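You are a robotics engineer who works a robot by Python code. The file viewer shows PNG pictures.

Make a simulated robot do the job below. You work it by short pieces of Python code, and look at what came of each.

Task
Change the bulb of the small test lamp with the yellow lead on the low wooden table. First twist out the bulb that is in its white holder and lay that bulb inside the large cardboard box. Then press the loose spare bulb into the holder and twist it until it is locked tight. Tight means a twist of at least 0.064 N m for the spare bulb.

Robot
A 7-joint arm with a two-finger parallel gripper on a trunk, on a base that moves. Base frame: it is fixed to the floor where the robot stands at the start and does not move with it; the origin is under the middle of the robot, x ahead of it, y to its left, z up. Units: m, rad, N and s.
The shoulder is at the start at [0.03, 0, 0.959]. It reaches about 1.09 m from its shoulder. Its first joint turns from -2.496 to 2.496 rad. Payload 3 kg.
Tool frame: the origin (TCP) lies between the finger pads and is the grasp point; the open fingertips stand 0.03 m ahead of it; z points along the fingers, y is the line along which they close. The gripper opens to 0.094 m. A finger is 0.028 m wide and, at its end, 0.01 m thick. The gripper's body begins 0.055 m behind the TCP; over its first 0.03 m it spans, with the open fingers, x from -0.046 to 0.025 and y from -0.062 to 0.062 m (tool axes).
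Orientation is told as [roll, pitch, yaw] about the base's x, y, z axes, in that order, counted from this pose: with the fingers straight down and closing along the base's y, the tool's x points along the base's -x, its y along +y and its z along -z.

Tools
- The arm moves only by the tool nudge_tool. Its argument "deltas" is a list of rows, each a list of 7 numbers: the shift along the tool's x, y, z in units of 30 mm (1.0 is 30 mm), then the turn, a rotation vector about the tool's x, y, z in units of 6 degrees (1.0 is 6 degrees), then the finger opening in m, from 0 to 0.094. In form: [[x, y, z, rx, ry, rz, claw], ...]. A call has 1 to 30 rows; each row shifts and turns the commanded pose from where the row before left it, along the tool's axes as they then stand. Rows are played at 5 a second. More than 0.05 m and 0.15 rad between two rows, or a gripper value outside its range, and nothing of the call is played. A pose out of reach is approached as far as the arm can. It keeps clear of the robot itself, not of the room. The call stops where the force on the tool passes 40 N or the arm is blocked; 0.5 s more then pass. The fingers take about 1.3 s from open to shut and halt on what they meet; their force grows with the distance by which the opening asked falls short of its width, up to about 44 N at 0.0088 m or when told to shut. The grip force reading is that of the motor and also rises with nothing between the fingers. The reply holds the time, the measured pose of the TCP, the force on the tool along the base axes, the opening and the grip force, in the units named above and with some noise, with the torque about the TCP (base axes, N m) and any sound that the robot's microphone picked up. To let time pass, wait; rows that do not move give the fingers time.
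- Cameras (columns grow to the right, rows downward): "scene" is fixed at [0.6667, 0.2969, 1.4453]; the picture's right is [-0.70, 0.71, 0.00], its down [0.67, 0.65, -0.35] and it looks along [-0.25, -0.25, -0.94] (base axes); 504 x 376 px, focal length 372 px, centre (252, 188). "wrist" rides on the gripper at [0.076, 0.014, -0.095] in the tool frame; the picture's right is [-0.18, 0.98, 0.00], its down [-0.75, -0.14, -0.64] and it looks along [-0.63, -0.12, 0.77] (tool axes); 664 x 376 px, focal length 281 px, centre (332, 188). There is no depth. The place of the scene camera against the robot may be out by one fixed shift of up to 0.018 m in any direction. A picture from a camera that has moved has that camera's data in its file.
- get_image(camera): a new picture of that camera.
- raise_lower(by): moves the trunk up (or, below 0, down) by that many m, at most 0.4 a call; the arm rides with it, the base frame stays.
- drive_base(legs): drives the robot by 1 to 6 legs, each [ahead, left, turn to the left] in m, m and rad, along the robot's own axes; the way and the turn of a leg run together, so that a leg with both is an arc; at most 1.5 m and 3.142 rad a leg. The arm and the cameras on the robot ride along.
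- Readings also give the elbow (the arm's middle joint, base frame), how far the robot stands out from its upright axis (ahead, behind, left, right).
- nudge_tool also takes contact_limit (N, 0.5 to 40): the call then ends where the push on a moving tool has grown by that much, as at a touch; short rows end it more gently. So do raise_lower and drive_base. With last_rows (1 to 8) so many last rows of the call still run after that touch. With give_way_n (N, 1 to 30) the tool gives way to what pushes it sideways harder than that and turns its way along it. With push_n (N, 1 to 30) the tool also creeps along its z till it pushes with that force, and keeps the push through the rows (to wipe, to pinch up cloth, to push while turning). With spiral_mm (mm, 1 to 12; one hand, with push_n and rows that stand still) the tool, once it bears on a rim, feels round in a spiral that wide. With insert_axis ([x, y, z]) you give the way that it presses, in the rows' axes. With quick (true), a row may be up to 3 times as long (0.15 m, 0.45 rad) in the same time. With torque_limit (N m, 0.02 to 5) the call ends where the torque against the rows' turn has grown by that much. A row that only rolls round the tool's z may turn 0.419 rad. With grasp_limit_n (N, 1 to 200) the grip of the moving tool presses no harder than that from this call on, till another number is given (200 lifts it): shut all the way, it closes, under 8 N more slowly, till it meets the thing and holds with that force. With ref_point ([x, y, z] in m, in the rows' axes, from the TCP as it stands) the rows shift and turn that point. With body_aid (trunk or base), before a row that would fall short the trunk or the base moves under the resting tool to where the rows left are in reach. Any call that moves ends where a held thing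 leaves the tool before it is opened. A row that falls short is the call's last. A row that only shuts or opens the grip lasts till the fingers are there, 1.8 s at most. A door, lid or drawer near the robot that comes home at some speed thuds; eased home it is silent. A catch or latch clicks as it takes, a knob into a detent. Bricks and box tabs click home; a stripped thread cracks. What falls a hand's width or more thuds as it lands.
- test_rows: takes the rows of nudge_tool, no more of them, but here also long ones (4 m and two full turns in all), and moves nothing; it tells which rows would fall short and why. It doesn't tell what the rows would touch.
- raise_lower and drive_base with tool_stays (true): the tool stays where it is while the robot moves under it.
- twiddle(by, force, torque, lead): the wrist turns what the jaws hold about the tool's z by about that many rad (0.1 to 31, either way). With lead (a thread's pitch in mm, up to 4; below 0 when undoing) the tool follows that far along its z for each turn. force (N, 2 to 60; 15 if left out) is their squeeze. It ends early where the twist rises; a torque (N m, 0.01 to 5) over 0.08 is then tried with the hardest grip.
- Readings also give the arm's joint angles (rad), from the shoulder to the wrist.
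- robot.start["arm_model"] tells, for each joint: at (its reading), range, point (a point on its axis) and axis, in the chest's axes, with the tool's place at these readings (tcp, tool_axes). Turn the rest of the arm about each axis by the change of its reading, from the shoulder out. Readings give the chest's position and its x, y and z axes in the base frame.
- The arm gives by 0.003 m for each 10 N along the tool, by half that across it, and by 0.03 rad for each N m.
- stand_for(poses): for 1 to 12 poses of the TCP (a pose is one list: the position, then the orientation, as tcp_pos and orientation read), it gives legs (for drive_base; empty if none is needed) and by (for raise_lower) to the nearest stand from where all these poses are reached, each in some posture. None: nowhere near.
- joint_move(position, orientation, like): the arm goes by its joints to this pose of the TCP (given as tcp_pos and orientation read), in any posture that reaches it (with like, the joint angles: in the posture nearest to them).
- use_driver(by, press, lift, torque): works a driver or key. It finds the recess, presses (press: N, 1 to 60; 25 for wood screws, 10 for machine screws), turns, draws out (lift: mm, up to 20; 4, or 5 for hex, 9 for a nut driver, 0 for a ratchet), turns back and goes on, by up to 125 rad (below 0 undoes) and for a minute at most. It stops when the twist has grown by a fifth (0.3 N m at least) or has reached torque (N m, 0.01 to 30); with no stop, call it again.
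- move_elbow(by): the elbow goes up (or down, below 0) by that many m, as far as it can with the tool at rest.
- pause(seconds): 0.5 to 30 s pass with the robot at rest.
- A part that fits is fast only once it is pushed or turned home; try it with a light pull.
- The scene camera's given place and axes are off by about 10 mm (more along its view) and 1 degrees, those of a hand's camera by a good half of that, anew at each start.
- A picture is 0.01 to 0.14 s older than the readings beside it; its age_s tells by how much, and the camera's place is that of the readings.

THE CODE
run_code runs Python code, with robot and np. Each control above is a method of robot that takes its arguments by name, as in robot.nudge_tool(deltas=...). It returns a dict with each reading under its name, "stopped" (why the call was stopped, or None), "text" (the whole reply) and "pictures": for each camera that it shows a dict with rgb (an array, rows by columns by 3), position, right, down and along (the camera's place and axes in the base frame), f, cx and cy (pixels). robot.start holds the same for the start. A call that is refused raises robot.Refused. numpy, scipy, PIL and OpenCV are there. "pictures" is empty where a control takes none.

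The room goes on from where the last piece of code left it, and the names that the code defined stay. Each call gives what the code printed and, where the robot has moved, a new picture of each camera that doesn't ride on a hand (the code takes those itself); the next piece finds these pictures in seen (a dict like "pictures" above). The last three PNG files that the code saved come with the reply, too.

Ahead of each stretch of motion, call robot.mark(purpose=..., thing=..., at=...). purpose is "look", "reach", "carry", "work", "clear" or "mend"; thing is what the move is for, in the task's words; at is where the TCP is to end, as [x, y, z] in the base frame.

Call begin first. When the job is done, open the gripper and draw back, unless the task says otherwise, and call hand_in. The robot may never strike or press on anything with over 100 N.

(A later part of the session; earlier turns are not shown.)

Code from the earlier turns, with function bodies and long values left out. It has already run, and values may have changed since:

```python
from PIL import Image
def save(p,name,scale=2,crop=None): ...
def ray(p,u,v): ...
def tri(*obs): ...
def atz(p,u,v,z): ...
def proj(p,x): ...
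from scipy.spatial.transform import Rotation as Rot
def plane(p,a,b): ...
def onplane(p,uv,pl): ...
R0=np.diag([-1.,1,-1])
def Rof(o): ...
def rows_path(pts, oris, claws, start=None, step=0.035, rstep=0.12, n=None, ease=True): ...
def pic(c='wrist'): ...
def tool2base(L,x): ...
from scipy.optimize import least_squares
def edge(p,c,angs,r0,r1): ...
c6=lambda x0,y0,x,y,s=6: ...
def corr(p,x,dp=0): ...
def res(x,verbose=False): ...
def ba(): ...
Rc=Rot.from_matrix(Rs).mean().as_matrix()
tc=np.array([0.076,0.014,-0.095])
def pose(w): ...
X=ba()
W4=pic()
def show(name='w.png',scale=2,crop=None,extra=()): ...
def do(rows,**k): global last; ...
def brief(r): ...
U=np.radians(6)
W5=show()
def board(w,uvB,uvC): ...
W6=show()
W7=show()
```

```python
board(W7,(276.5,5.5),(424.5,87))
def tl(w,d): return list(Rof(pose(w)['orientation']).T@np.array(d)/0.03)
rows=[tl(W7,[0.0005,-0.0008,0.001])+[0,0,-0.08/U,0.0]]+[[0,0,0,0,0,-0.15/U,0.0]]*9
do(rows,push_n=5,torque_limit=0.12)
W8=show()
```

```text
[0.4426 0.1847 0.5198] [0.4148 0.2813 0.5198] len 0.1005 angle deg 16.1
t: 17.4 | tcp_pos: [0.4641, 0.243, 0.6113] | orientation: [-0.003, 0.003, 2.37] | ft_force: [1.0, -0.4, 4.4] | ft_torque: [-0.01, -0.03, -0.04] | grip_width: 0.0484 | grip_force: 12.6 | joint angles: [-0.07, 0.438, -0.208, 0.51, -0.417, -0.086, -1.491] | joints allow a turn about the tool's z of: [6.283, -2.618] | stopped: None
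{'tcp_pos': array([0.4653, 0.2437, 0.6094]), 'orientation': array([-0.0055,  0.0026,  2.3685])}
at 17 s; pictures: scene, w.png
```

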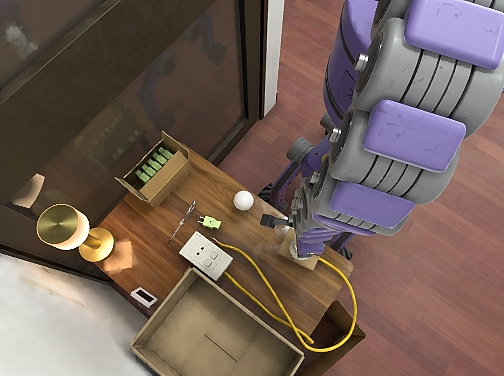

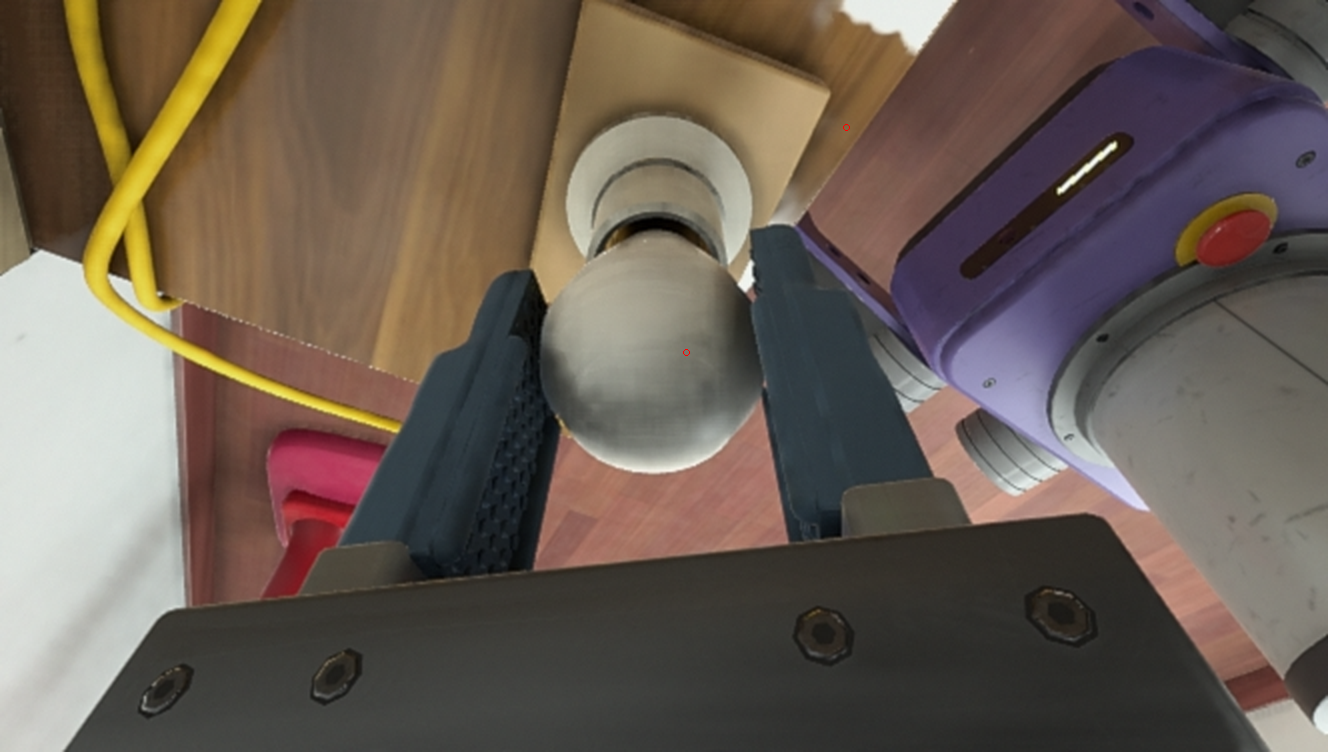

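```python
print('C',atz(corr(W8,X),415,46,0.5198),'pink',atz(corr(W7,X),560,220,0.02))
rows=[[0,0,0,0,0,-a/U,0.0] for a in [0.1]+[0.2]*10+[0.1]]
print(robot.test_rows(deltas=rows)['text'])
do(rows,push_n=5,torque_limit=0.12)
W9=show()
```

```text
C [0.4431 0.1855 0.5198] pink [0.4078 1.251  0.02  ]
every row is in reach
t: 20.2 | tcp_pos: [0.4642, 0.2429, 0.6118] | orientation: [-0.002, -0.005, -1.711] | ft_force: [-0.6, -0.4, 6.8] | ft_torque: [0.01, 0.01, -0.02] | grip_width: 0.0484 | grip_force: 12.7 | joint angles: [0.237, 0.415, -0.642, 0.469, -0.986, -0.124, -2.587] | joints allow a turn about the tool's z of: [6.283, -0.349] | stopped: None
{'tcp_pos': array([0.4634, 0.243 , 0.6112]), 'orientation': array([-5.0000e-04, -2.0000e-03, -1.7134e+00])}
at 20 s; pictures: scene, w.png
```

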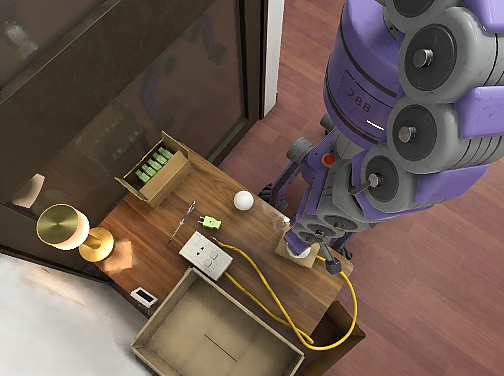

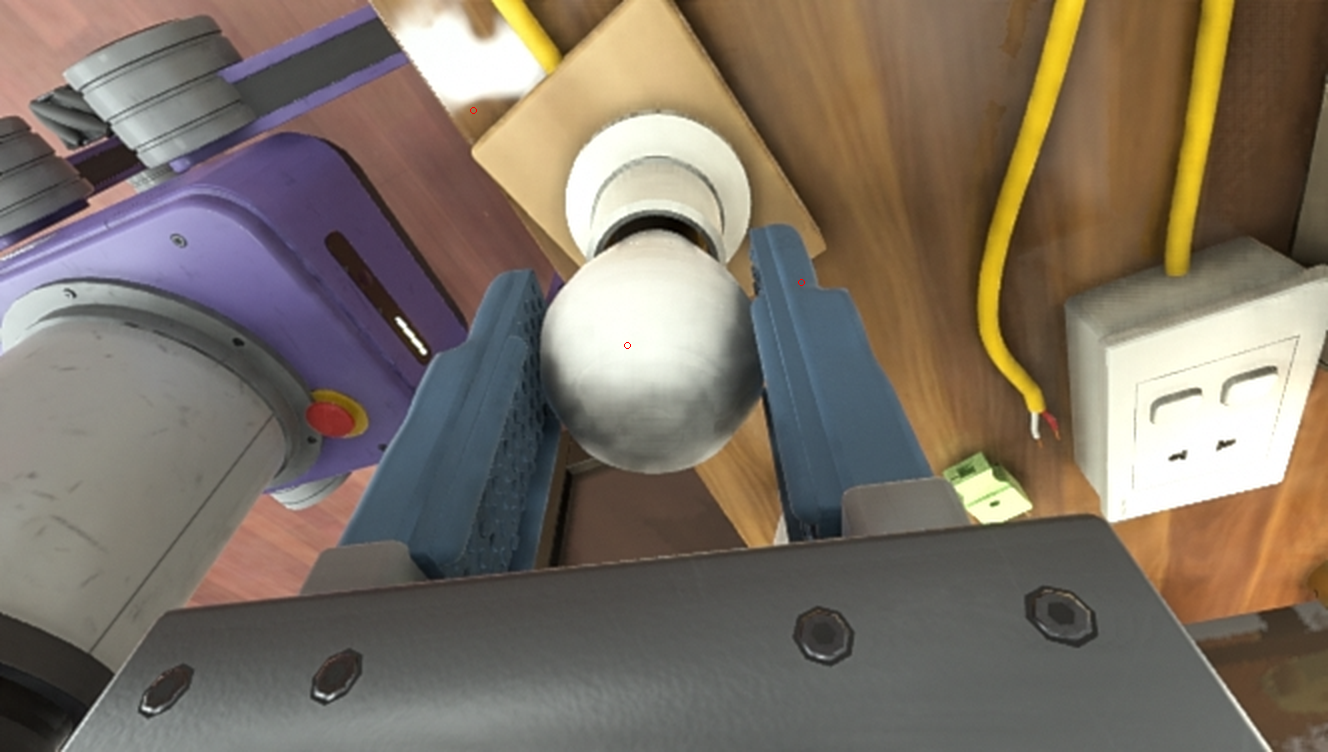

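```python
def toolcam(w):
    q=dict(w);q.update(position=tc+X[:3]);R=Rc@Rot.from_rotvec(X[3:6]).as_matrix();q.update(right=R[:,0],down=R[:,1],along=R[:,2]);return q
def edge2(p,c,angs,r0,r1):
    I=p['rgb'].astype(float);q={'rgb':np.dstack([I[:,:,0]]*2+[I[:,:,2]*2.0-I[:,:,0]*0.8])}
    return edge(q,c,angs,r0,r1)
def fit_circle(w,E,rad=None,z0=0.085):
    c=toolcam(w)
    def f(x):
        r=rad or x[3]
        return [(np.linalg.norm((lambda o,d:o+d*(x[2]-o[2])/d[2])(*ray(c,*uv))[:2]-x[:2])-r)*1500 for uv in E]+[x[0]/0.0003,x[1]/0.002]
    s=least_squares(f,[0,0,z0,0.028][:3 if rad else 4],x_scale=0.001,loss='soft_l1',f_scale=0.3);return s.x.round(4),np.std(s.fun).round(2),len(E)
def fit_globe(w,c0=(326,179)):
    c=toolcam(w);E=edge2(w,c0,list(range(50,131,5))+[-150,-145,-140,-135,-50,-45,-40],46,64)
    def f(x): return [(np.linalg.norm(np.cross(x-ray(c,*uv)[0],ray(c,*uv)[1]))-0.025)*2200 for uv in E]+[x[0]/0.0003]
    s=least_squares(f,[0,0,0.006],x_scale=0.001,loss='soft_l1',f_scale=0.3);return s.x.round(4)
for w in (W4,W5,W6,W7,W8,W9):
    E=edge2(w,(329,101),list(range(-215,-140,4))+list(range(-40,15,4)),40,54)
    print(pose(w)['orientation'][2],pose(w)['tcp_pos'],fit_circle(w,E),fit_globe(w))
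print(atz(corr(W9,X),236,76.5,0.5198),atz(corr(W9,X),413,124,0.5198))
im=Image.new('RGB',(1440,900))
for i,w in enumerate((W4,W7,W8,W9)): im.paste(Image.fromarray(w['rgb'].astype(np.uint8)).crop((270,70,390,145)).resize((720,450),Image.LANCZOS),((i%2)*720,(i//2)*450))
im.save('w.png')
```

```text
-0.0005 [0.4627 0.2434 0.609 ] (array([-0.    ,  0.0011,  0.0819,  0.0303]), np.float64(0.22), 33) [-0.0001  0.001   0.0065]
0.2484 [0.4619 0.2427 0.6102] (array([-0.    ,  0.0011,  0.0817,  0.0302]), np.float64(0.19), 33) [-0.0001  0.001   0.0065]
0.4421 [0.4625 0.243  0.6088] (array([-0.    ,  0.0011,  0.0831,  0.0305]), np.float64(0.23), 33) [-0.      0.0011  0.0064]
0.9289 [0.4642 0.2424 0.6093] (array([-0.    ,  0.0013,  0.0819,  0.0303]), np.float64(0.21), 33) [-0.      0.0009  0.0058]
2.3685 [0.4653 0.2437 0.6094] (array([-0.    ,  0.0013,  0.0816,  0.0301]), np.float64(0.18), 33) [-0.      0.001   0.0057]
-1.7134 [0.4634 0.243  0.6112] (array([-0.    ,  0.0009,  0.0838,  0.0304]), np.float64(0.15), 33) [0.     0.001  0.0056]
[0.4131 0.2776 0.5198] [0.5153 0.2072 0.5198]
at 20 s; pictures: w.png
```

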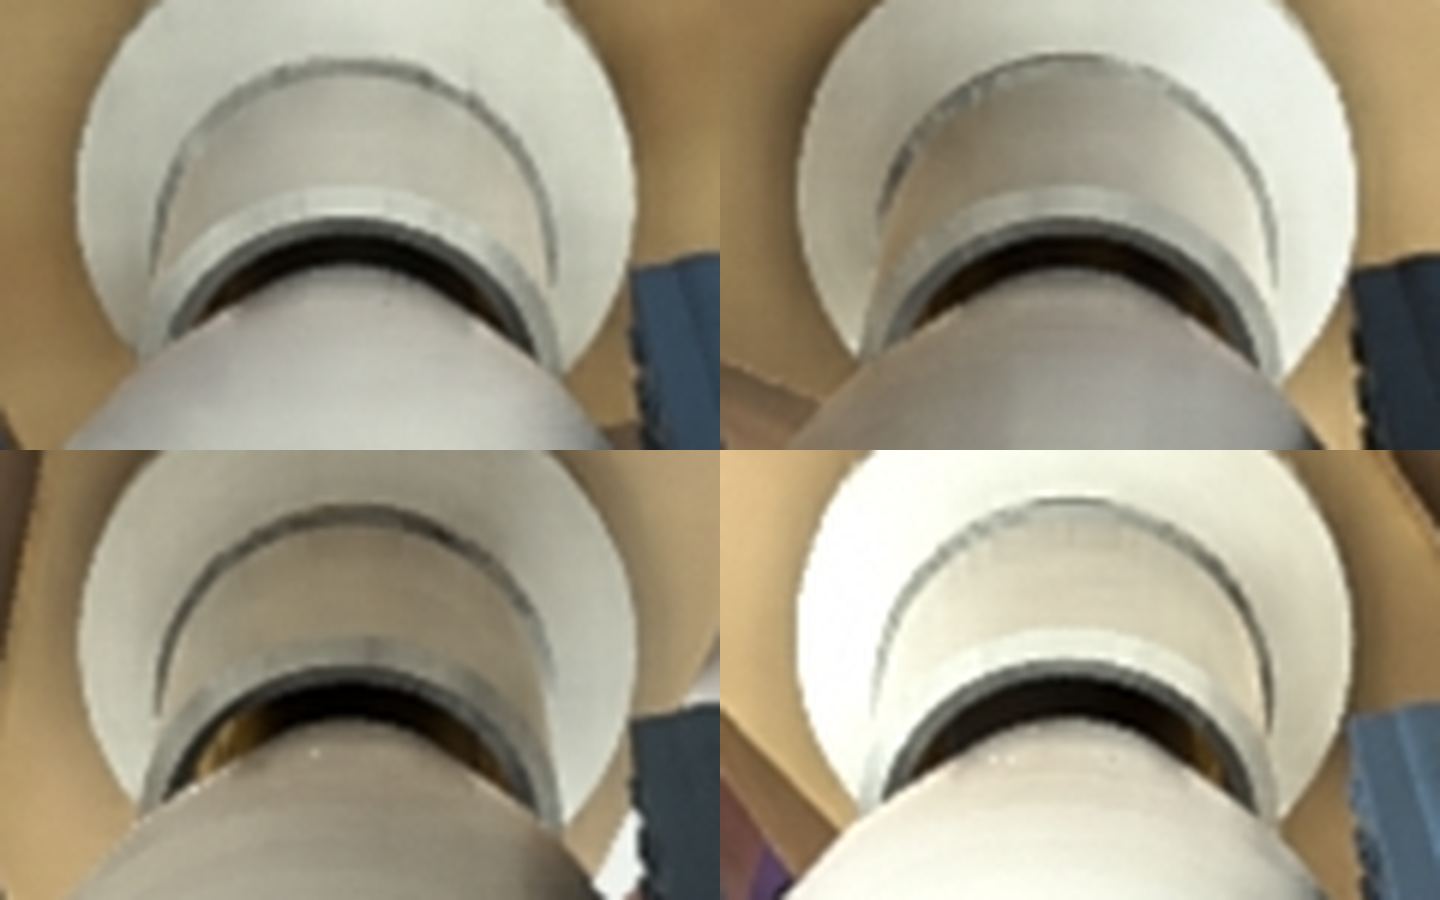

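```python
robot.mark(purpose='work',thing='bulb in the white holder',at=[0.4635,0.243,0.613])
do([[0,0,-0.002/0.03,0,0,0,0.0]]*2+[[0,0,0,0,0,0,0.0]]*3)
W10=show()
def gap(w):
    E=edge2(w,(329,101),list(range(-215,-140,4))+list(range(-40,15,4)),38,54)
    a=fit_circle(w,E,rad=0.0303)[0];g=fit_globe(w);print('flange',a,'globe',g,'gap',round(a[2]-g[2],4))
for w in (W4,W9,W10): gap(w)
```

```text
t: 21.2 | tcp_pos: [0.4653, 0.2438, 0.6136] | orientation: [0.002, -0.004, -1.716] | ft_force: [0.1, 0.2, -1.5] | mean force: [0.12, 0.08, -1.69] | ft_torque: [0.04, -0.06, -0.02] | grip_width: 0.0484 | grip_force: 12.6 | joint angles: [0.202, 0.417, -0.609, 0.476, -0.949, -0.122, -2.655] | joints allow a turn about the tool's z of: [6.283, -0.349] | stopped: None
{'tcp_pos': array([0.4656, 0.2443, 0.6124]), 'orientation': array([ 4.0000e-04, -2.1000e-03, -1.7151e+00])}
flange [-0.0001  0.0011  0.0821] globe [-0.0001  0.001   0.0065] gap 0.0756
flange [0.0001 0.0009 0.0836] globe [0.     0.001  0.0056] gap 0.078
flange [0.0001 0.0009 0.0836] globe [0.     0.001  0.0056] gap 0.078
at 21 s; pictures: scene, w.png
```

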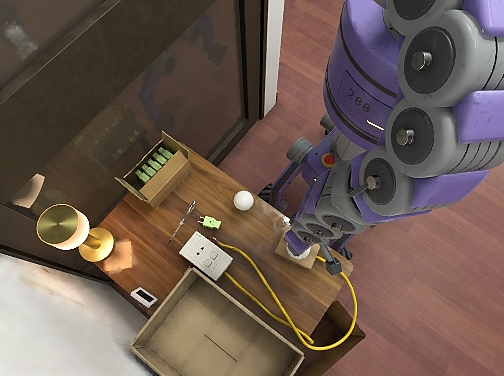

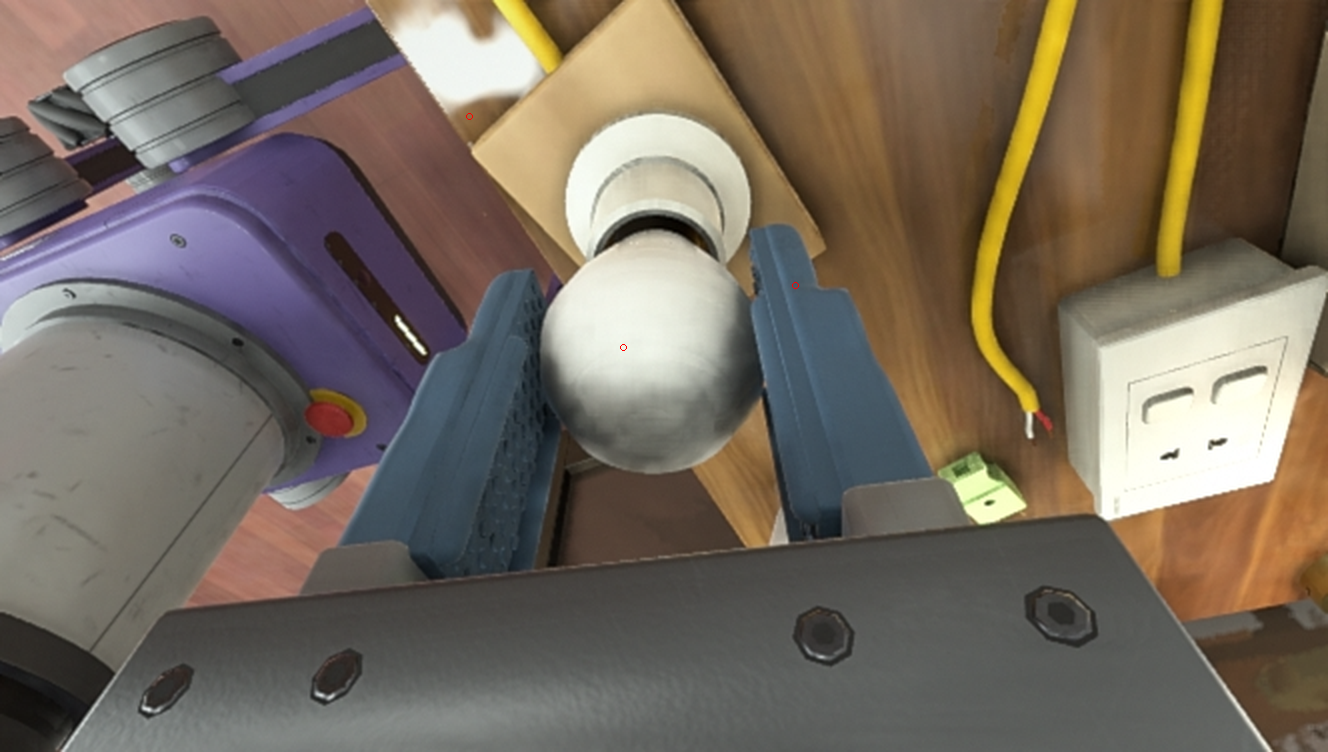

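```python
robot.mark(purpose='work',thing='bulb in the white holder',at=[0.465,0.244,0.612])
back=[0.15,0.3]+[0.4]*16+[0.3,0.15]
rows=[[0,0,0.0008/0.03,0,0,0,0.0],[0,0,0,0,0,0,0.068]]+[[0,0,0,0,0,a/U,0.068] for a in back]
print(sum(back),robot.test_rows(deltas=rows)['text'])
do(rows)
W11=show();gap(W11)
```

```text
7.300000000000001 every row is in reach
t: 26.2 | tcp_pos: [0.4655, 0.2436, 0.6134] | orientation: [0.0, 0.002, -2.737] | ft_force: [-0.5, -0.2, -0.6] | ft_torque: [-0.02, -0.04, 0.0] | grip_width: 0.0684 | grip_force: 0.1 | joint angles: [-0.564, 0.421, 0.565, 0.482, 0.913, -0.119, 1.306] | joints allow a turn about the tool's z of: [1.745, -6.283] | stopped: None
{'tcp_pos': array([0.466 , 0.2438, 0.6117]), 'orientation': array([-5.0000e-04,  6.0000e-04, -2.7373e+00])}
flange [0.0018 0.0047 0.0852] globe [0.0007 0.0042 0.0085] gap 0.0767
at 26 s; pictures: scene, w.png
```

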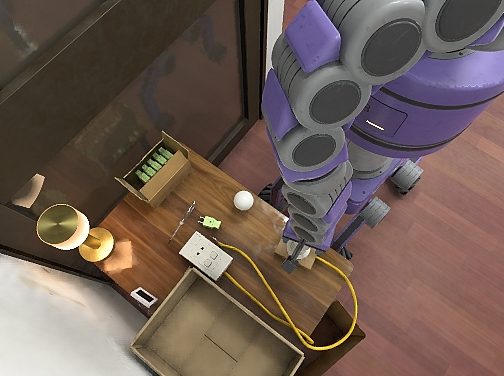

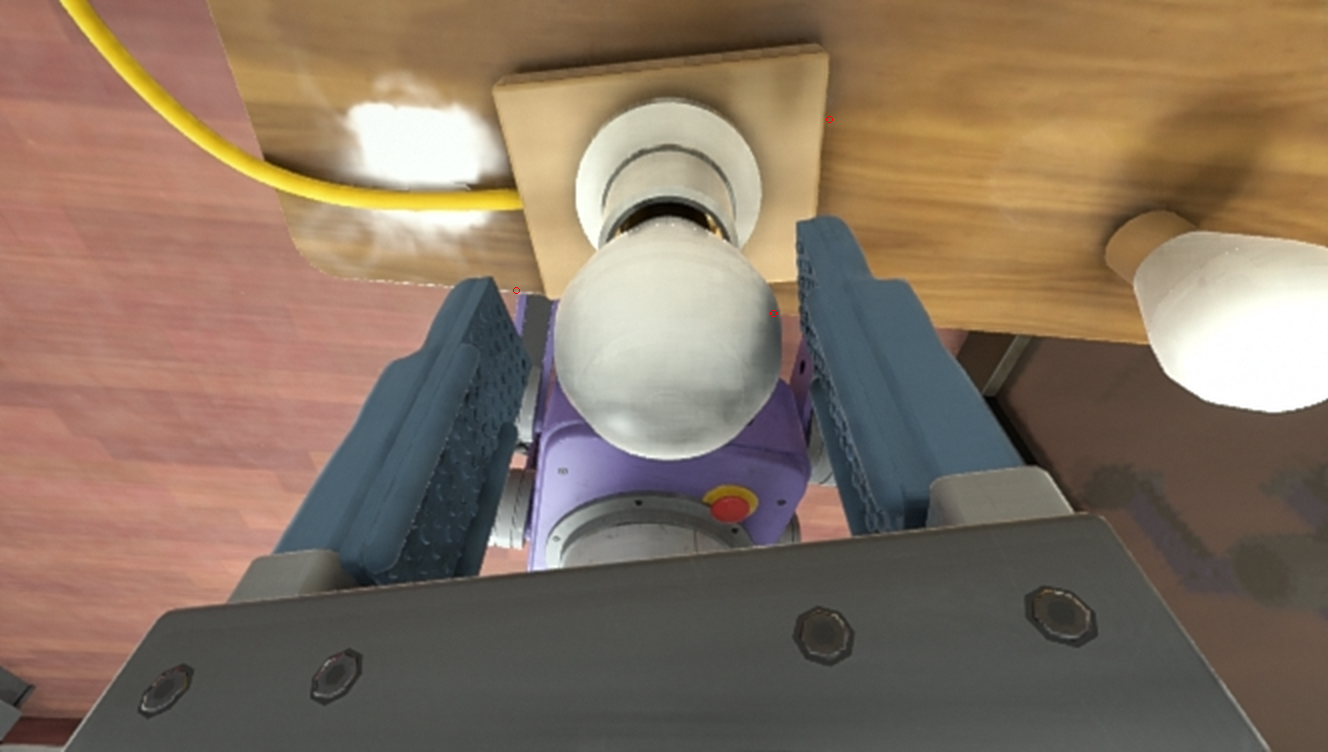

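```python
robot.mark(purpose='work',thing='bulb in the white holder',at=[0.468,0.242,0.614])
do([[0.0022/0.03,0.0032/0.03,0,0,0,0,0.06],[0,0,0,0,0,0,0.0]],grasp_limit_n=15)
rows=[[0,0,0,0,0,0,0.0]]*2+[[0,0,0,0,0,-a/U,0.0] for a in [0.1]+[0.22]*13+[0.1]]
do(rows,push_n=7,torque_limit=0.15)
W12=show();gap(W12)
```

```text
t: 28.2 | tcp_pos: [0.4678, 0.2414, 0.6134] | orientation: [0.001, -0.003, -2.729] | ft_force: [0.6, -0.3, -0.9] | ft_torque: [0.02, 0.0, 0.0] | grip_width: 0.0485 | grip_force: 12.8 | joint angles: [-0.536, 0.422, 0.532, 0.483, 0.909, -0.113, 1.339] | joints allow a turn about the tool's z of: [1.92, -6.283] | stopped: None
t: 32.1 | tcp_pos: [0.4676, 0.2414, 0.6148] | orientation: [-0.001, -0.005, 0.325] | ft_force: [1.2, -1.4, 7.8] | ft_torque: [0.0, -0.01, -0.02] | grip_width: 0.0485 | grip_force: 13.0 | joint angles: [-0.124, 0.435, -0.115, 0.511, -0.25, -0.077, 0.265] | joints allow a turn about the tool's z of: [4.887, -4.712] | stopped: None
{'tcp_pos': array([0.4676, 0.2414, 0.6139]), 'orientation': array([-0.0023, -0.0056,  0.3256])}
flange [0.0002 0.0011 0.0867] globe [0.     0.0009 0.0069] gap 0.0798
at 32 s; pictures: scene, w.png
```

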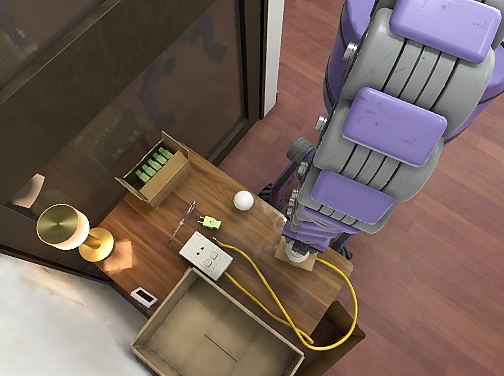

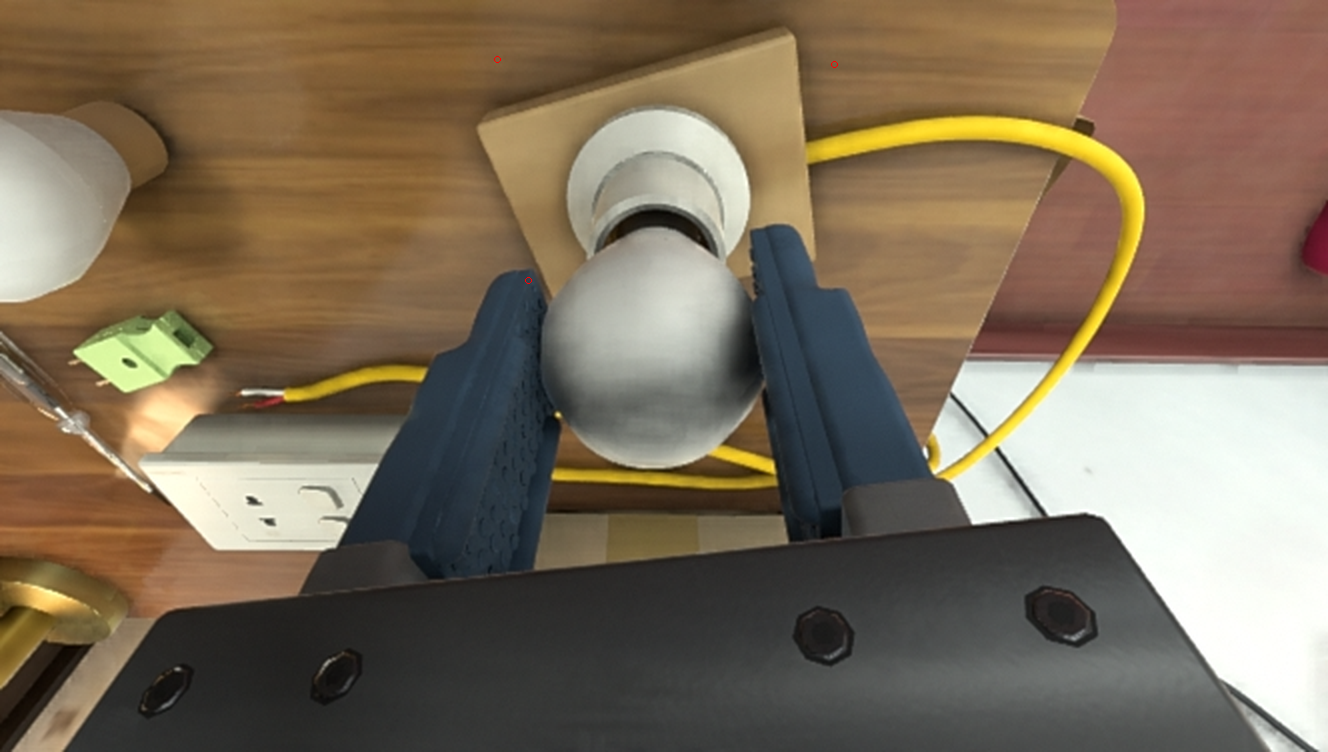

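```python
board(W12,(238.7,63.5),(398,18))
rows=[[0,0,0,0,0,-a/U,0.0] for a in [0.1]+[0.22]*9+[0.1]]
do(rows,push_n=9,torque_limit=0.15)
W13=show();gap(W13)
```

```text
[0.4522 0.1825 0.5198] [0.4144 0.2751 0.5198] len 0.1 angle deg 22.2
t: 34.8 | tcp_pos: [0.4681, 0.242, 0.6152] | orientation: [-0.002, -0.002, 2.507] | ft_force: [2.2, 2.8, 11.5] | ft_torque: [0.07, -0.03, -0.02] | grip_width: 0.0485 | grip_force: 12.8 | joint angles: [0.244, 0.412, -0.641, 0.468, -1.021, -0.127, -0.501] | joints allow a turn about the tool's z of: [6.283, -2.443] | stopped: None
{'tcp_pos': array([0.4668, 0.2429, 0.6155]), 'orientation': array([-3.0000e-03,  3.0000e-04,  2.5086e+00])}
flange [-0.      0.0006  0.0874] globe [0.     0.0009 0.0065] gap 0.0809
at 35 s; pictures: scene, w.png
```

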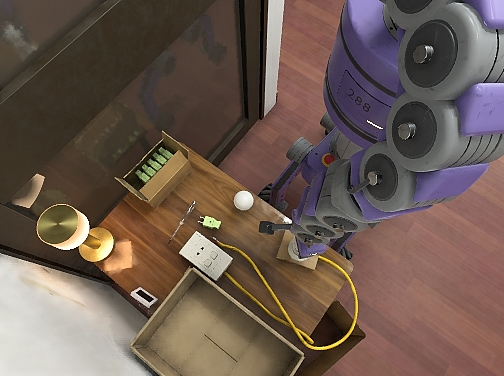

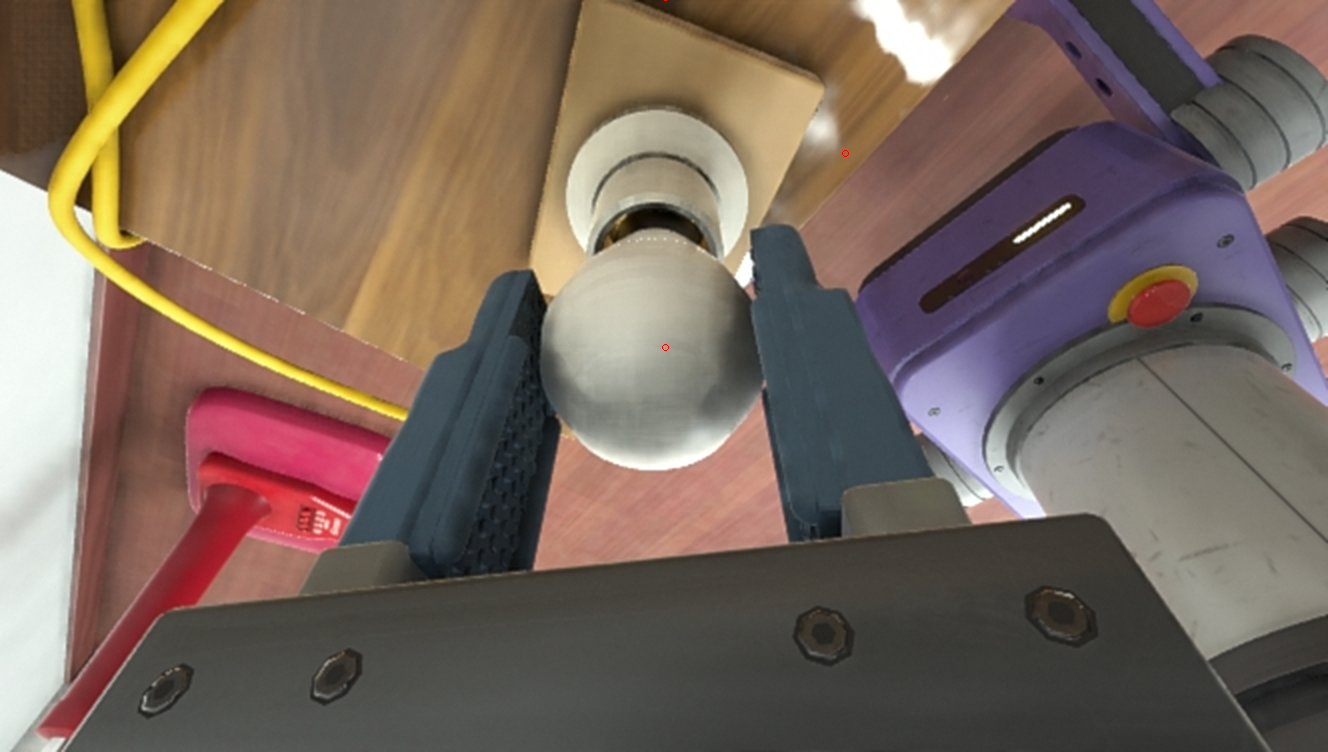

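```python
rows=[[0,0,0,0,0,-a/U,0.0] for a in [0.1]+[0.22]*8+[0.1]]
rows[0][:3]=tl(W13,[0.0003,0.0004,0])
do(rows,push_n=8,torque_limit=0.15)
W14=show();gap(W14)
```

```text
t: 37.2 | tcp_pos: [0.468, 0.2417, 0.6152] | orientation: [-0.003, -0.002, -1.815] | ft_force: [-0.9, 1.5, 9.3] | ft_torque: [-0.04, -0.07, -0.06] | grip_width: 0.0485 | grip_force: 12.4 | joint angles: [0.248, 0.41, -0.646, 0.468, -1.035, -0.127, -2.44] | joints allow a turn about the tool's z of: [6.283, -0.524] | stopped: None
{'tcp_pos': array([0.4671, 0.2425, 0.6152]), 'orientation': array([-0.0043,  0.    , -1.8137])}
flange [0.0001 0.0008 0.0872] globe [0.0001 0.0009 0.0064] gap 0.0808
at 37 s; pictures: scene, w.png
```

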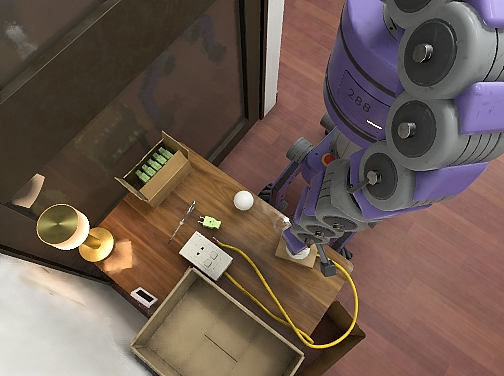

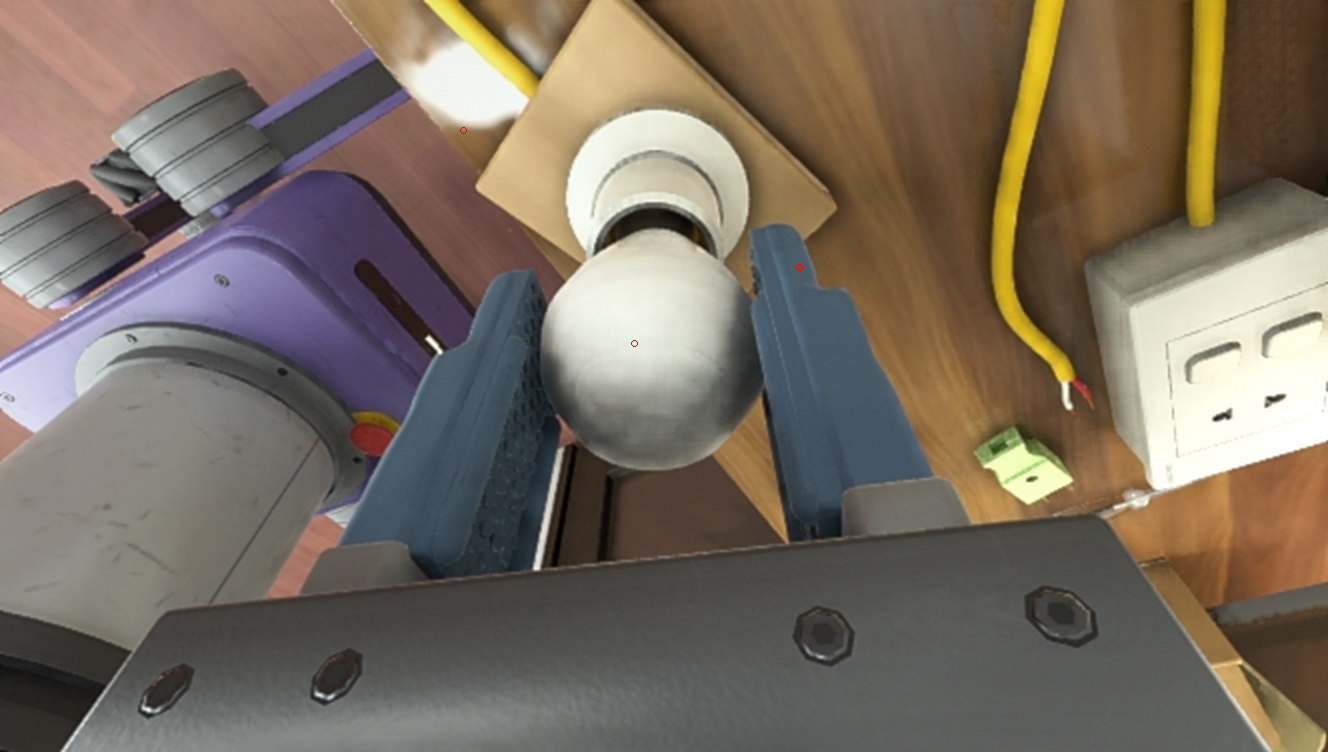

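```python
c=corr(W14,X);C=atz(c,238,94,0.5198);A=atz(c,417,104,0.5198);print(C,A,np.degrees(np.arctan2(A[0]-C[0],C[1]-A[1]))-42.9)
robot.mark(purpose='carry',thing='old bulb',at=[0.467,0.2425,0.625])
do([[0,0,-d/0.03,0,0,0,0.0] for d in (0.002,0.002,0.003,0.003,0.002)])
W15=show();gap(W15)
```

```text
[0.4123 0.2715 0.5198] [0.5215 0.2136 0.5198] 19.16658021705816
t: 38.7 | tcp_pos: [0.4678, 0.2425, 0.625] | orientation: [0.0, -0.002, -1.814] | ft_force: [0.1, 0.1, -0.1] | ft_torque: [-0.02, 0.01, 0.03] | grip_width: 0.0485 | grip_force: 13.0 | joint angles: [0.145, 0.407, -0.555, 0.49, -0.958, -0.129, -2.608] | joints allow a turn about the tool's z of: [6.283, -0.524] | stopped: None
{'tcp_pos': array([0.4676, 0.2421, 0.6242]), 'orientation': array([-2.0000e-04, -3.0000e-04, -1.8135e+00])}
flange [ 0.0002 -0.0001  0.097 ] globe [0.0001 0.0009 0.0064] gap 0.0906
at 39 s; pictures: scene, w.png
```

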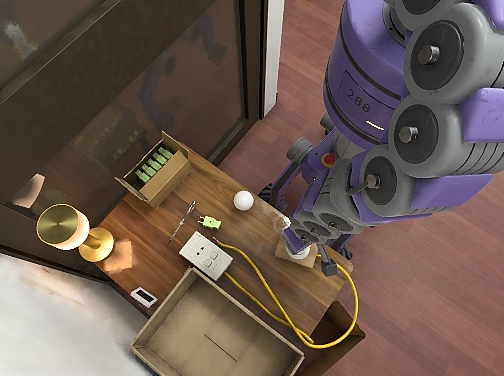

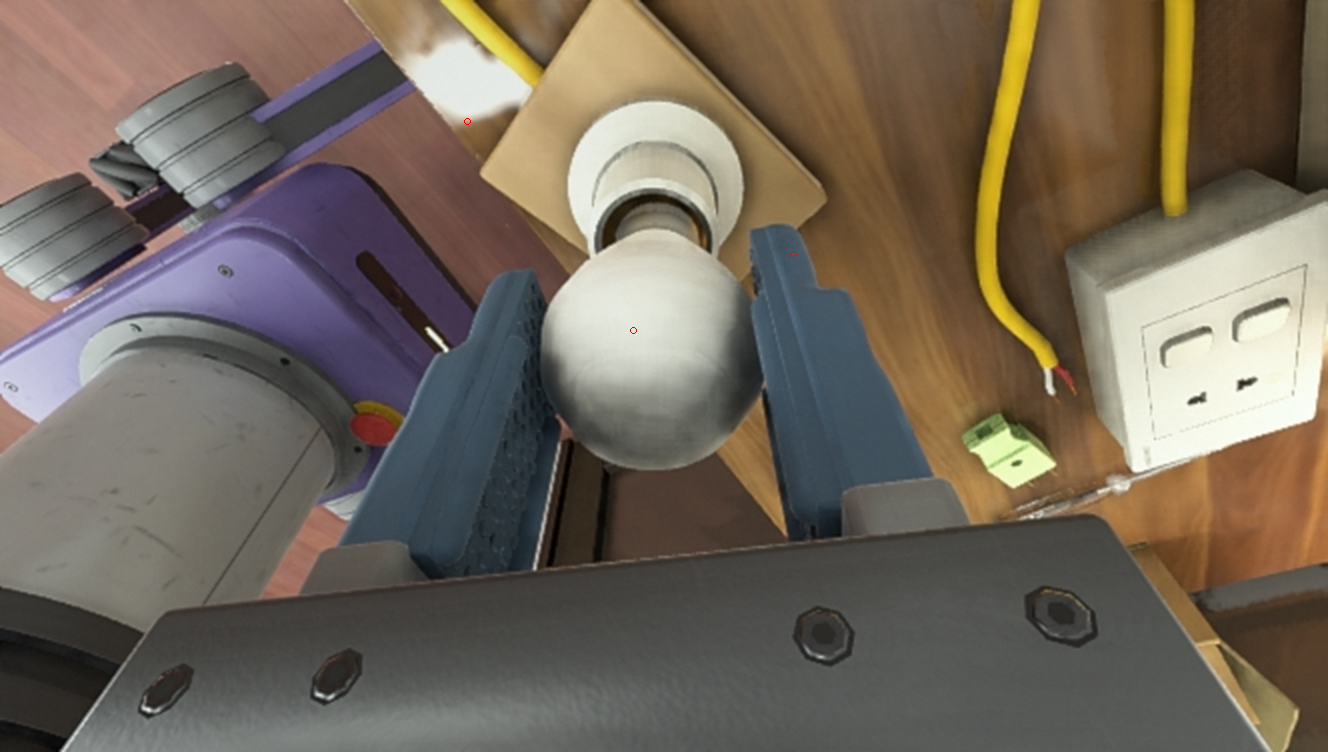

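```python
bu=np.array([0.991,0.131,0]);bv=np.array([-0.131,0.991,0]);bc=np.array([0.752,0.273,0])
wall=[]
for z in np.arange(0.52,0.626,0.015):
    for t in np.linspace(-1,1,41):
        for s in (-1,1): wall+= [bc+s*0.098*bu+t*0.148*bv+[0,0,z],bc+t*0.098*bu+s*0.148*bv+[0,0,z]]
wall=np.array(wall)
boxes=[([-.016,-.06,-.055],[.016,.06,.03]),([-.046,-.065,-.085],[.025,.065,-.055]),([-.052,-.06,-.25],[.05,.06,-.085]),([.05,-.02,-.125],[.105,.045,-.07]),([-.014,-.014,0],[.014,.014,.065])]
def clear(p,o):
    q=(wall-p)@Rof(o)
    return min(np.linalg.norm(np.maximum(0,np.maximum(np.array(a)-q,q-np.array(b))),axis=1).min() for a,b in boxes)
P15=pose(W15);st=(P15['tcp_pos'],P15['orientation']+[0,0,2*np.pi],0.0)
for th in (0.6,0.75,0.9):
  for psi in (0.13,0.7,1.0,1.3,1.7):
    best=max((round(clear(bc+a*bu+b*bv+[0,0,0.546],[0,th,psi+np.pi]),3),-a,-b) for a in np.arange(-0.02,0.021,0.01) for b in np.arange(-0.04,0.061,0.02))
    p=bc-best[1]*bu-best[2]*bv+[0,0,0.546]
    o=[0,th,psi+np.pi]
    r=rows_path([[0.47,0.243,0.68],[0.60,0.26,0.73],p+[-0.01,-0.01,0.15],p],[st[1],(st[1]+o)/2,o,o],[0]*4,start=st)
    print(th,psi,best[0],p.round(3),robot.test_rows(deltas=r)['text'][:170])
```

```text
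0.6 0.13 0.001 [0.777 0.236 0.546] every row is in reach
0.6 0.7 0.0 [0.737 0.231 0.546] every row is in reach
0.6 1.0 0.0 [0.737 0.231 0.546] every row is in reach
0.6 1.3 0.012 [0.772 0.276 0.546] would fall short: row 19, 20, 21 (row 19: joint 2 at its end (1 is at the shoulder); short by 0.017 m and 0.0 rad; no clear posture reaches the last pose from here; it do
0.6 1.7 0.033 [0.749 0.293 0.546] would fall short: row 17, 18, 19, 20 (row 17: joint 2 at its end (1 is at the shoulder); short by 0.029 m and 0.0 rad; no clear posture reaches the last pose from here; i
0.75 0.13 0.0 [0.737 0.231 0.546] would fall short: row 20, 21, 22, 23, 24 (row 20: joint 7 at its end (1 is at the shoulder); short by 0.03 m and 0.0 rad; another posture of the arm reaches the last pose
0.75 0.7 0.0 [0.737 0.231 0.546] every row is in reach
0.75 1.0 0.0 [0.737 0.231 0.546] every row is in reach
0.75 1.3 0.006 [0.769 0.295 0.546] would fall short: row 18, 19, 20, 21 (row 18: joint 2 at its end (1 is at the shoulder); short by 0.006 m and 0.0 rad; no clear posture reaches the last pose from here; i
0.75 1.7 0.033 [0.744 0.332 0.546] would fall short: row 17, 18, 19, 20 (row 17: joint 2 at its end (1 is at the shoulder); short by 0.027 m and 0.0 rad; no clear posture reaches the last pose from here; i
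0.9 0.13 0.0 [0.737 0.231 0.546] would fall short: row 20, 21, 22, 23, 24, 25 (row 20: joint 7 at its end (1 is at the shoulder); short by 0.015 m and 0.0 rad; another posture of the arm reaches the last
0.9 0.7 0.0 [0.737 0.231 0.546] every row is in reach
0.9 1.0 0.0 [0.737 0.231 0.546] every row is in reach
0.9 1.3 0.0 [0.737 0.231 0.546] would fall short: row 17, 18, 19, 20 (row 17: joint 2 at its end (1 is at the shoulder); short by 0.006 m and 0.0 rad; no clear posture reaches the last pose from here; i
0.9 1.7 0.015 [0.734 0.331 0.546] would fall short: row 15, 16, 17, 18, 19, 20 (row 15: joint 2 at its end (1 is at the shoulder); short by 0.005 m and 0.0 rad; no clear posture reaches the last pose from
at 39 s; pictures: scene
```

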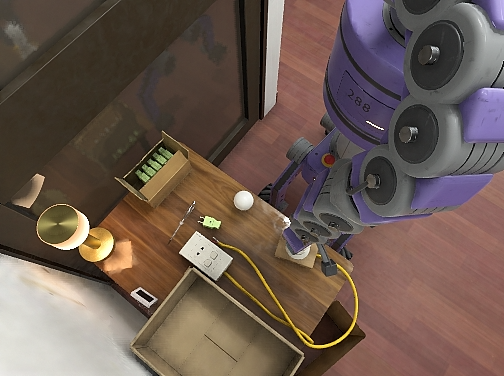

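```python
def ori(th,al):
    R=Rot.from_rotvec(-al*bv).as_matrix()@Rof([0,th,1.702+np.pi]);o=Rot.from_matrix(R@R0).as_euler('xyz');o[2]%=2*np.pi;return o
for th in (0.6,0.75):
  for al in (0.12,0.2,0.28):
    for a in (-0.01,0.0,0.01,0.02):
        o=ori(th,al);b=0.02 if th<0.7 else 0.05
        p=bc+a*bu+b*bv+[0,0,0.55]
        r=rows_path([[0.47,0.243,0.68],[0.60,0.26,0.73],p+[-0.01,-0.01,0.15],p],[st[1],(st[1]+o)/2,o,o],[0]*4,start=st)
        print(th,al,a,round(clear(p,o),3),p.round(3),robot.test_rows(deltas=r)['text'][:130])
```

```text
0.6 0.12 -0.01 0.013 [0.739 0.292 0.55 ] would fall short: row 18, 19, 20 (row 18: joint 2 at its end (1 is at the shoulder); short by 0.011 m and 0.0 rad; no clear postur
0.6 0.12 0.0 0.023 [0.749 0.293 0.55 ] would fall short: row 18, 19, 20 (row 18: joint 2 at its end (1 is at the shoulder); short by 0.023 m and 0.0 rad; no clear postur
0.6 0.12 0.01 0.025 [0.759 0.294 0.55 ] would fall short: row 18, 19, 20 (row 18: joint 2 at its end (1 is at the shoulder); short by 0.016 m and 0.0 rad; no clear postur
0.6 0.12 0.02 0.015 [0.769 0.295 0.55 ] would fall short: row 18, 19, 20 (row 18: joint 2 at its end (1 is at the shoulder); short by 0.029 m and 0.0 rad; no clear postur
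0.6 0.2 -0.01 0.009 [0.739 0.292 0.55 ] would fall short: row 19, 20 (row 19: joint 2 at its end (1 is at the shoulder); short by 0.01 m and 0.0 rad; no clear posture rea
0.6 0.2 0.0 0.018 [0.749 0.293 0.55 ] would fall short: row 18, 19, 20 (row 18: joint 2 at its end (1 is at the shoulder); short by 0.007 m and 0.0 rad; no clear postur
0.6 0.2 0.01 0.023 [0.759 0.294 0.55 ] would fall short: row 19, 20, 21 (row 19: joint 2 at its end (1 is at the shoulder); short by 0.019 m and 0.0 rad; no clear postur
0.6 0.2 0.02 0.013 [0.769 0.295 0.55 ] would fall short: row 18, 19, 20 (row 18: joint 2 at its end (1 is at the shoulder); short by 0.01 m and 0.0 rad; no clear posture
0.6 0.28 -0.01 0.003 [0.739 0.292 0.55 ] every row is in reach
0.6 0.28 0.0 0.013 [0.749 0.293 0.55 ] would fall short: row 19, 20 (row 19: joint 2 at its end (1 is at the shoulder); short by 0.008 m and 0.0 rad; no clear posture re
0.6 0.28 0.01 0.021 [0.759 0.294 0.55 ] would fall short: row 19, 20, 21 (row 19: joint 2 at its end (1 is at the shoulder); short by 0.006 m and 0.0 rad; no clear postur
0.6 0.28 0.02 0.011 [0.769 0.295 0.55 ] would fall short: row 19, 20, 21 (row 19: joint 2 at its end (1 is at the shoulder); short by 0.017 m and 0.0 rad; no clear postur
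0.75 0.12 -0.01 0.015 [0.736 0.321 0.55 ] would fall short: row 17, 18, 19, 20 (row 17: joint 2 at its end (1 is at the shoulder); short by 0.011 m and 0.0 rad; no clear po
0.75 0.12 0.0 0.024 [0.745 0.323 0.55 ] would fall short: row 18, 19, 20, 21 (row 18: joint 2 at its end (1 is at the shoulder); short by 0.028 m and 0.0 rad; no clear po
0.75 0.12 0.01 0.025 [0.755 0.324 0.55 ] would fall short: row 17, 18, 19, 20 (row 17: joint 2 at its end (1 is at the shoulder); short by 0.012 m and 0.0 rad; no clear po
0.75 0.12 0.02 0.015 [0.765 0.325 0.55 ] would fall short: row 17, 18, 19, 20 (row 17: joint 2 at its end (1 is at the shoulder); short by 0.024 m and 0.0 rad; no clear po
0.75 0.2 -0.01 0.009 [0.736 0.321 0.55 ] would fall short: row 18, 19 (row 18: joint 2 at its end (1 is at the shoulder); short by 0.022 m and 0.0 rad; no clear posture re
0.75 0.2 0.0 0.019 [0.745 0.323 0.55 ] would fall short: row 18, 19, 20 (row 18: joint 2 at its end (1 is at the shoulder); short by 0.014 m and 0.0 rad; no clear postur
0.75 0.2 0.01 0.023 [0.755 0.324 0.55 ] would fall short: row 18, 19, 20, 21 (row 18: joint 2 at its end (1 is at the shoulder); short by 0.025 m and 0.0 rad; no clear po
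0.75 0.2 0.02 0.013 [0.765 0.325 0.55 ] would fall short: row 17, 18, 19, 20 (row 17: joint 2 at its end (1 is at the shoulder); short by 0.008 m and 0.0 rad; no clear po
0.75 0.28 -0.01 0.004 [0.736 0.321 0.55 ] would fall short: row 19, 20, 21 (row 19: joint 2 at its end (1 is at the shoulder); short by 0.013 m and 0.0 rad; no clear postur
0.75 0.28 0.0 0.013 [0.745 0.323 0.55 ] would fall short: row 19, 20, 21 (row 19: joint 2 at its end (1 is at the shoulder); short by 0.022 m and 0.0 rad; no clear postur
0.75 0.28 0.01 0.021 [0.755 0.324 0.55 ] would fall short: row 18, 19, 20, 21 (row 18: joint 2 at its end (1 is at the shoulder); short by 0.011 m and 0.0 rad; no clear po
0.75 0.28 0.02 0.011 [0.765 0.325 0.55 ] would fall short: row 19, 20, 21, 22 (row 19: joint 2 at its end (1 is at the shoulder); short by 0.025 m and 0.0 rad; no clear po
at 39 s; pictures: scene
```

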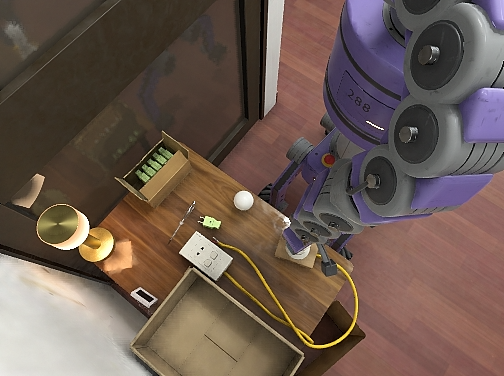

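```python
for th in (0.4,0.47,0.54):
    for a in (0.025,0.035,0.042):
        o=[0,th,0.131+np.pi];b=-0.055
        h=0.055*np.cos(th)+0.01*np.sin(th)+0.006
        p=bc+a*bu+b*bv+[0,0,0.511+h];p2=p-0.016*bu;p2[2]=0.553
        r=rows_path([[0.47,0.243,0.68],[0.60,0.24,0.73],p+[-0.04,0,0.14],p,p2],[st[1],(st[1]+o)/2,o,o,o],[0]*5,start=st)
        print(th,a,round(clear(p,o),3),round(clear(p2,o),3),p.round(3),robot.test_rows(deltas=r)['text'][:130])
```

```text
0.4 0.025 0.028 0.018 [0.784 0.222 0.572] would fall short: row 18 (row 18: joint 5 at its end (1 is at the shoulder); short by 0.03 m and 0.0 rad; another posture of the a
0.4 0.035 0.025 0.028 [0.794 0.223 0.572] would fall short: row 18 (row 18: joint 5 at its end (1 is at the shoulder); short by 0.037 m and 0.017 rad; another posture of th
0.4 0.042 0.018 0.028 [0.801 0.224 0.572] would fall short: row 17, 18, 19 (row 17: joint 5 at its end (1 is at the shoulder); short by 0.013 m and 0.0 rad; another posture
0.47 0.025 0.028 0.011 [0.784 0.222 0.571] every row is in reach
0.47 0.035 0.021 0.02 [0.794 0.223 0.571] every row is in reach
0.47 0.042 0.014 0.026 [0.801 0.224 0.571] every row is in reach
0.54 0.025 0.025 0.003 [0.784 0.222 0.569] every row is in reach
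0.54 0.035 0.018 0.011 [0.794 0.223 0.569] every row is in reach
0.54 0.042 0.011 0.017 [0.801 0.224 0.569] every row is in reach
at 39 s; pictures: scene
```

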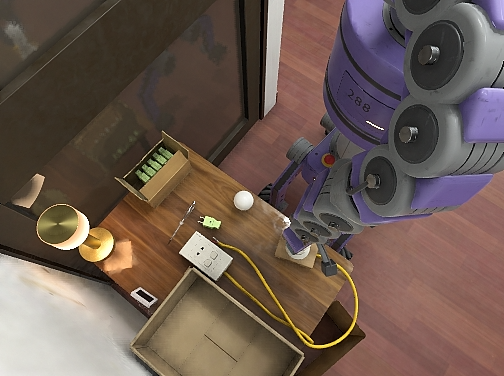

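```python
th=0.47;o=np.array([0,th,0.131+np.pi]);pB=bc+0.033*bu-0.055*bv+[0,0,0.571]
above=pB+[-0.035,-0.004,0.125]
r=rows_path([[0.4676,0.2421,0.665],[0.59,0.235,0.735],above],[st[1],(st[1]+o)/2,o],[0]*3,start=st,step=0.03)
t=robot.test_rows(deltas=r)['text'];print(len(r),t)
if t.startswith('every'):
    robot.mark(purpose='carry',thing='old bulb to the large cardboard box',at=[float(v) for v in pB])
    do(r);W16=show(extra=[pB+Rof(o)[:,2]*0.064]+[bc+s*0.098*bu+t*0.148*bv+[0,0,z] for s in (1,-1) for t in (1,0,-1) for z in (0.511,0.62)])
```

```text
18 every row is in reach
t: 42.9 | tcp_pos: [0.7579, 0.2189, 0.6962] | orientation: [0.001, 0.473, -3.011] | ft_force: [0.1, 1.0, -0.8] | ft_torque: [0.01, 0.05, 0.0] | grip_width: 0.0485 | grip_force: 12.8 | joint angles: [0.161, 0.442, -0.201, 0.339, -0.909, -0.017, -2.1] | joints allow a turn about the tool's z of: [5.585, -2.967] | stopped: None
{'tcp_pos': array([0.7585, 0.2187, 0.6958]), 'orientation': array([-1.0000e-04,  4.7410e-01, -3.0114e+00])}
at 43 s; pictures: scene, w.png
```

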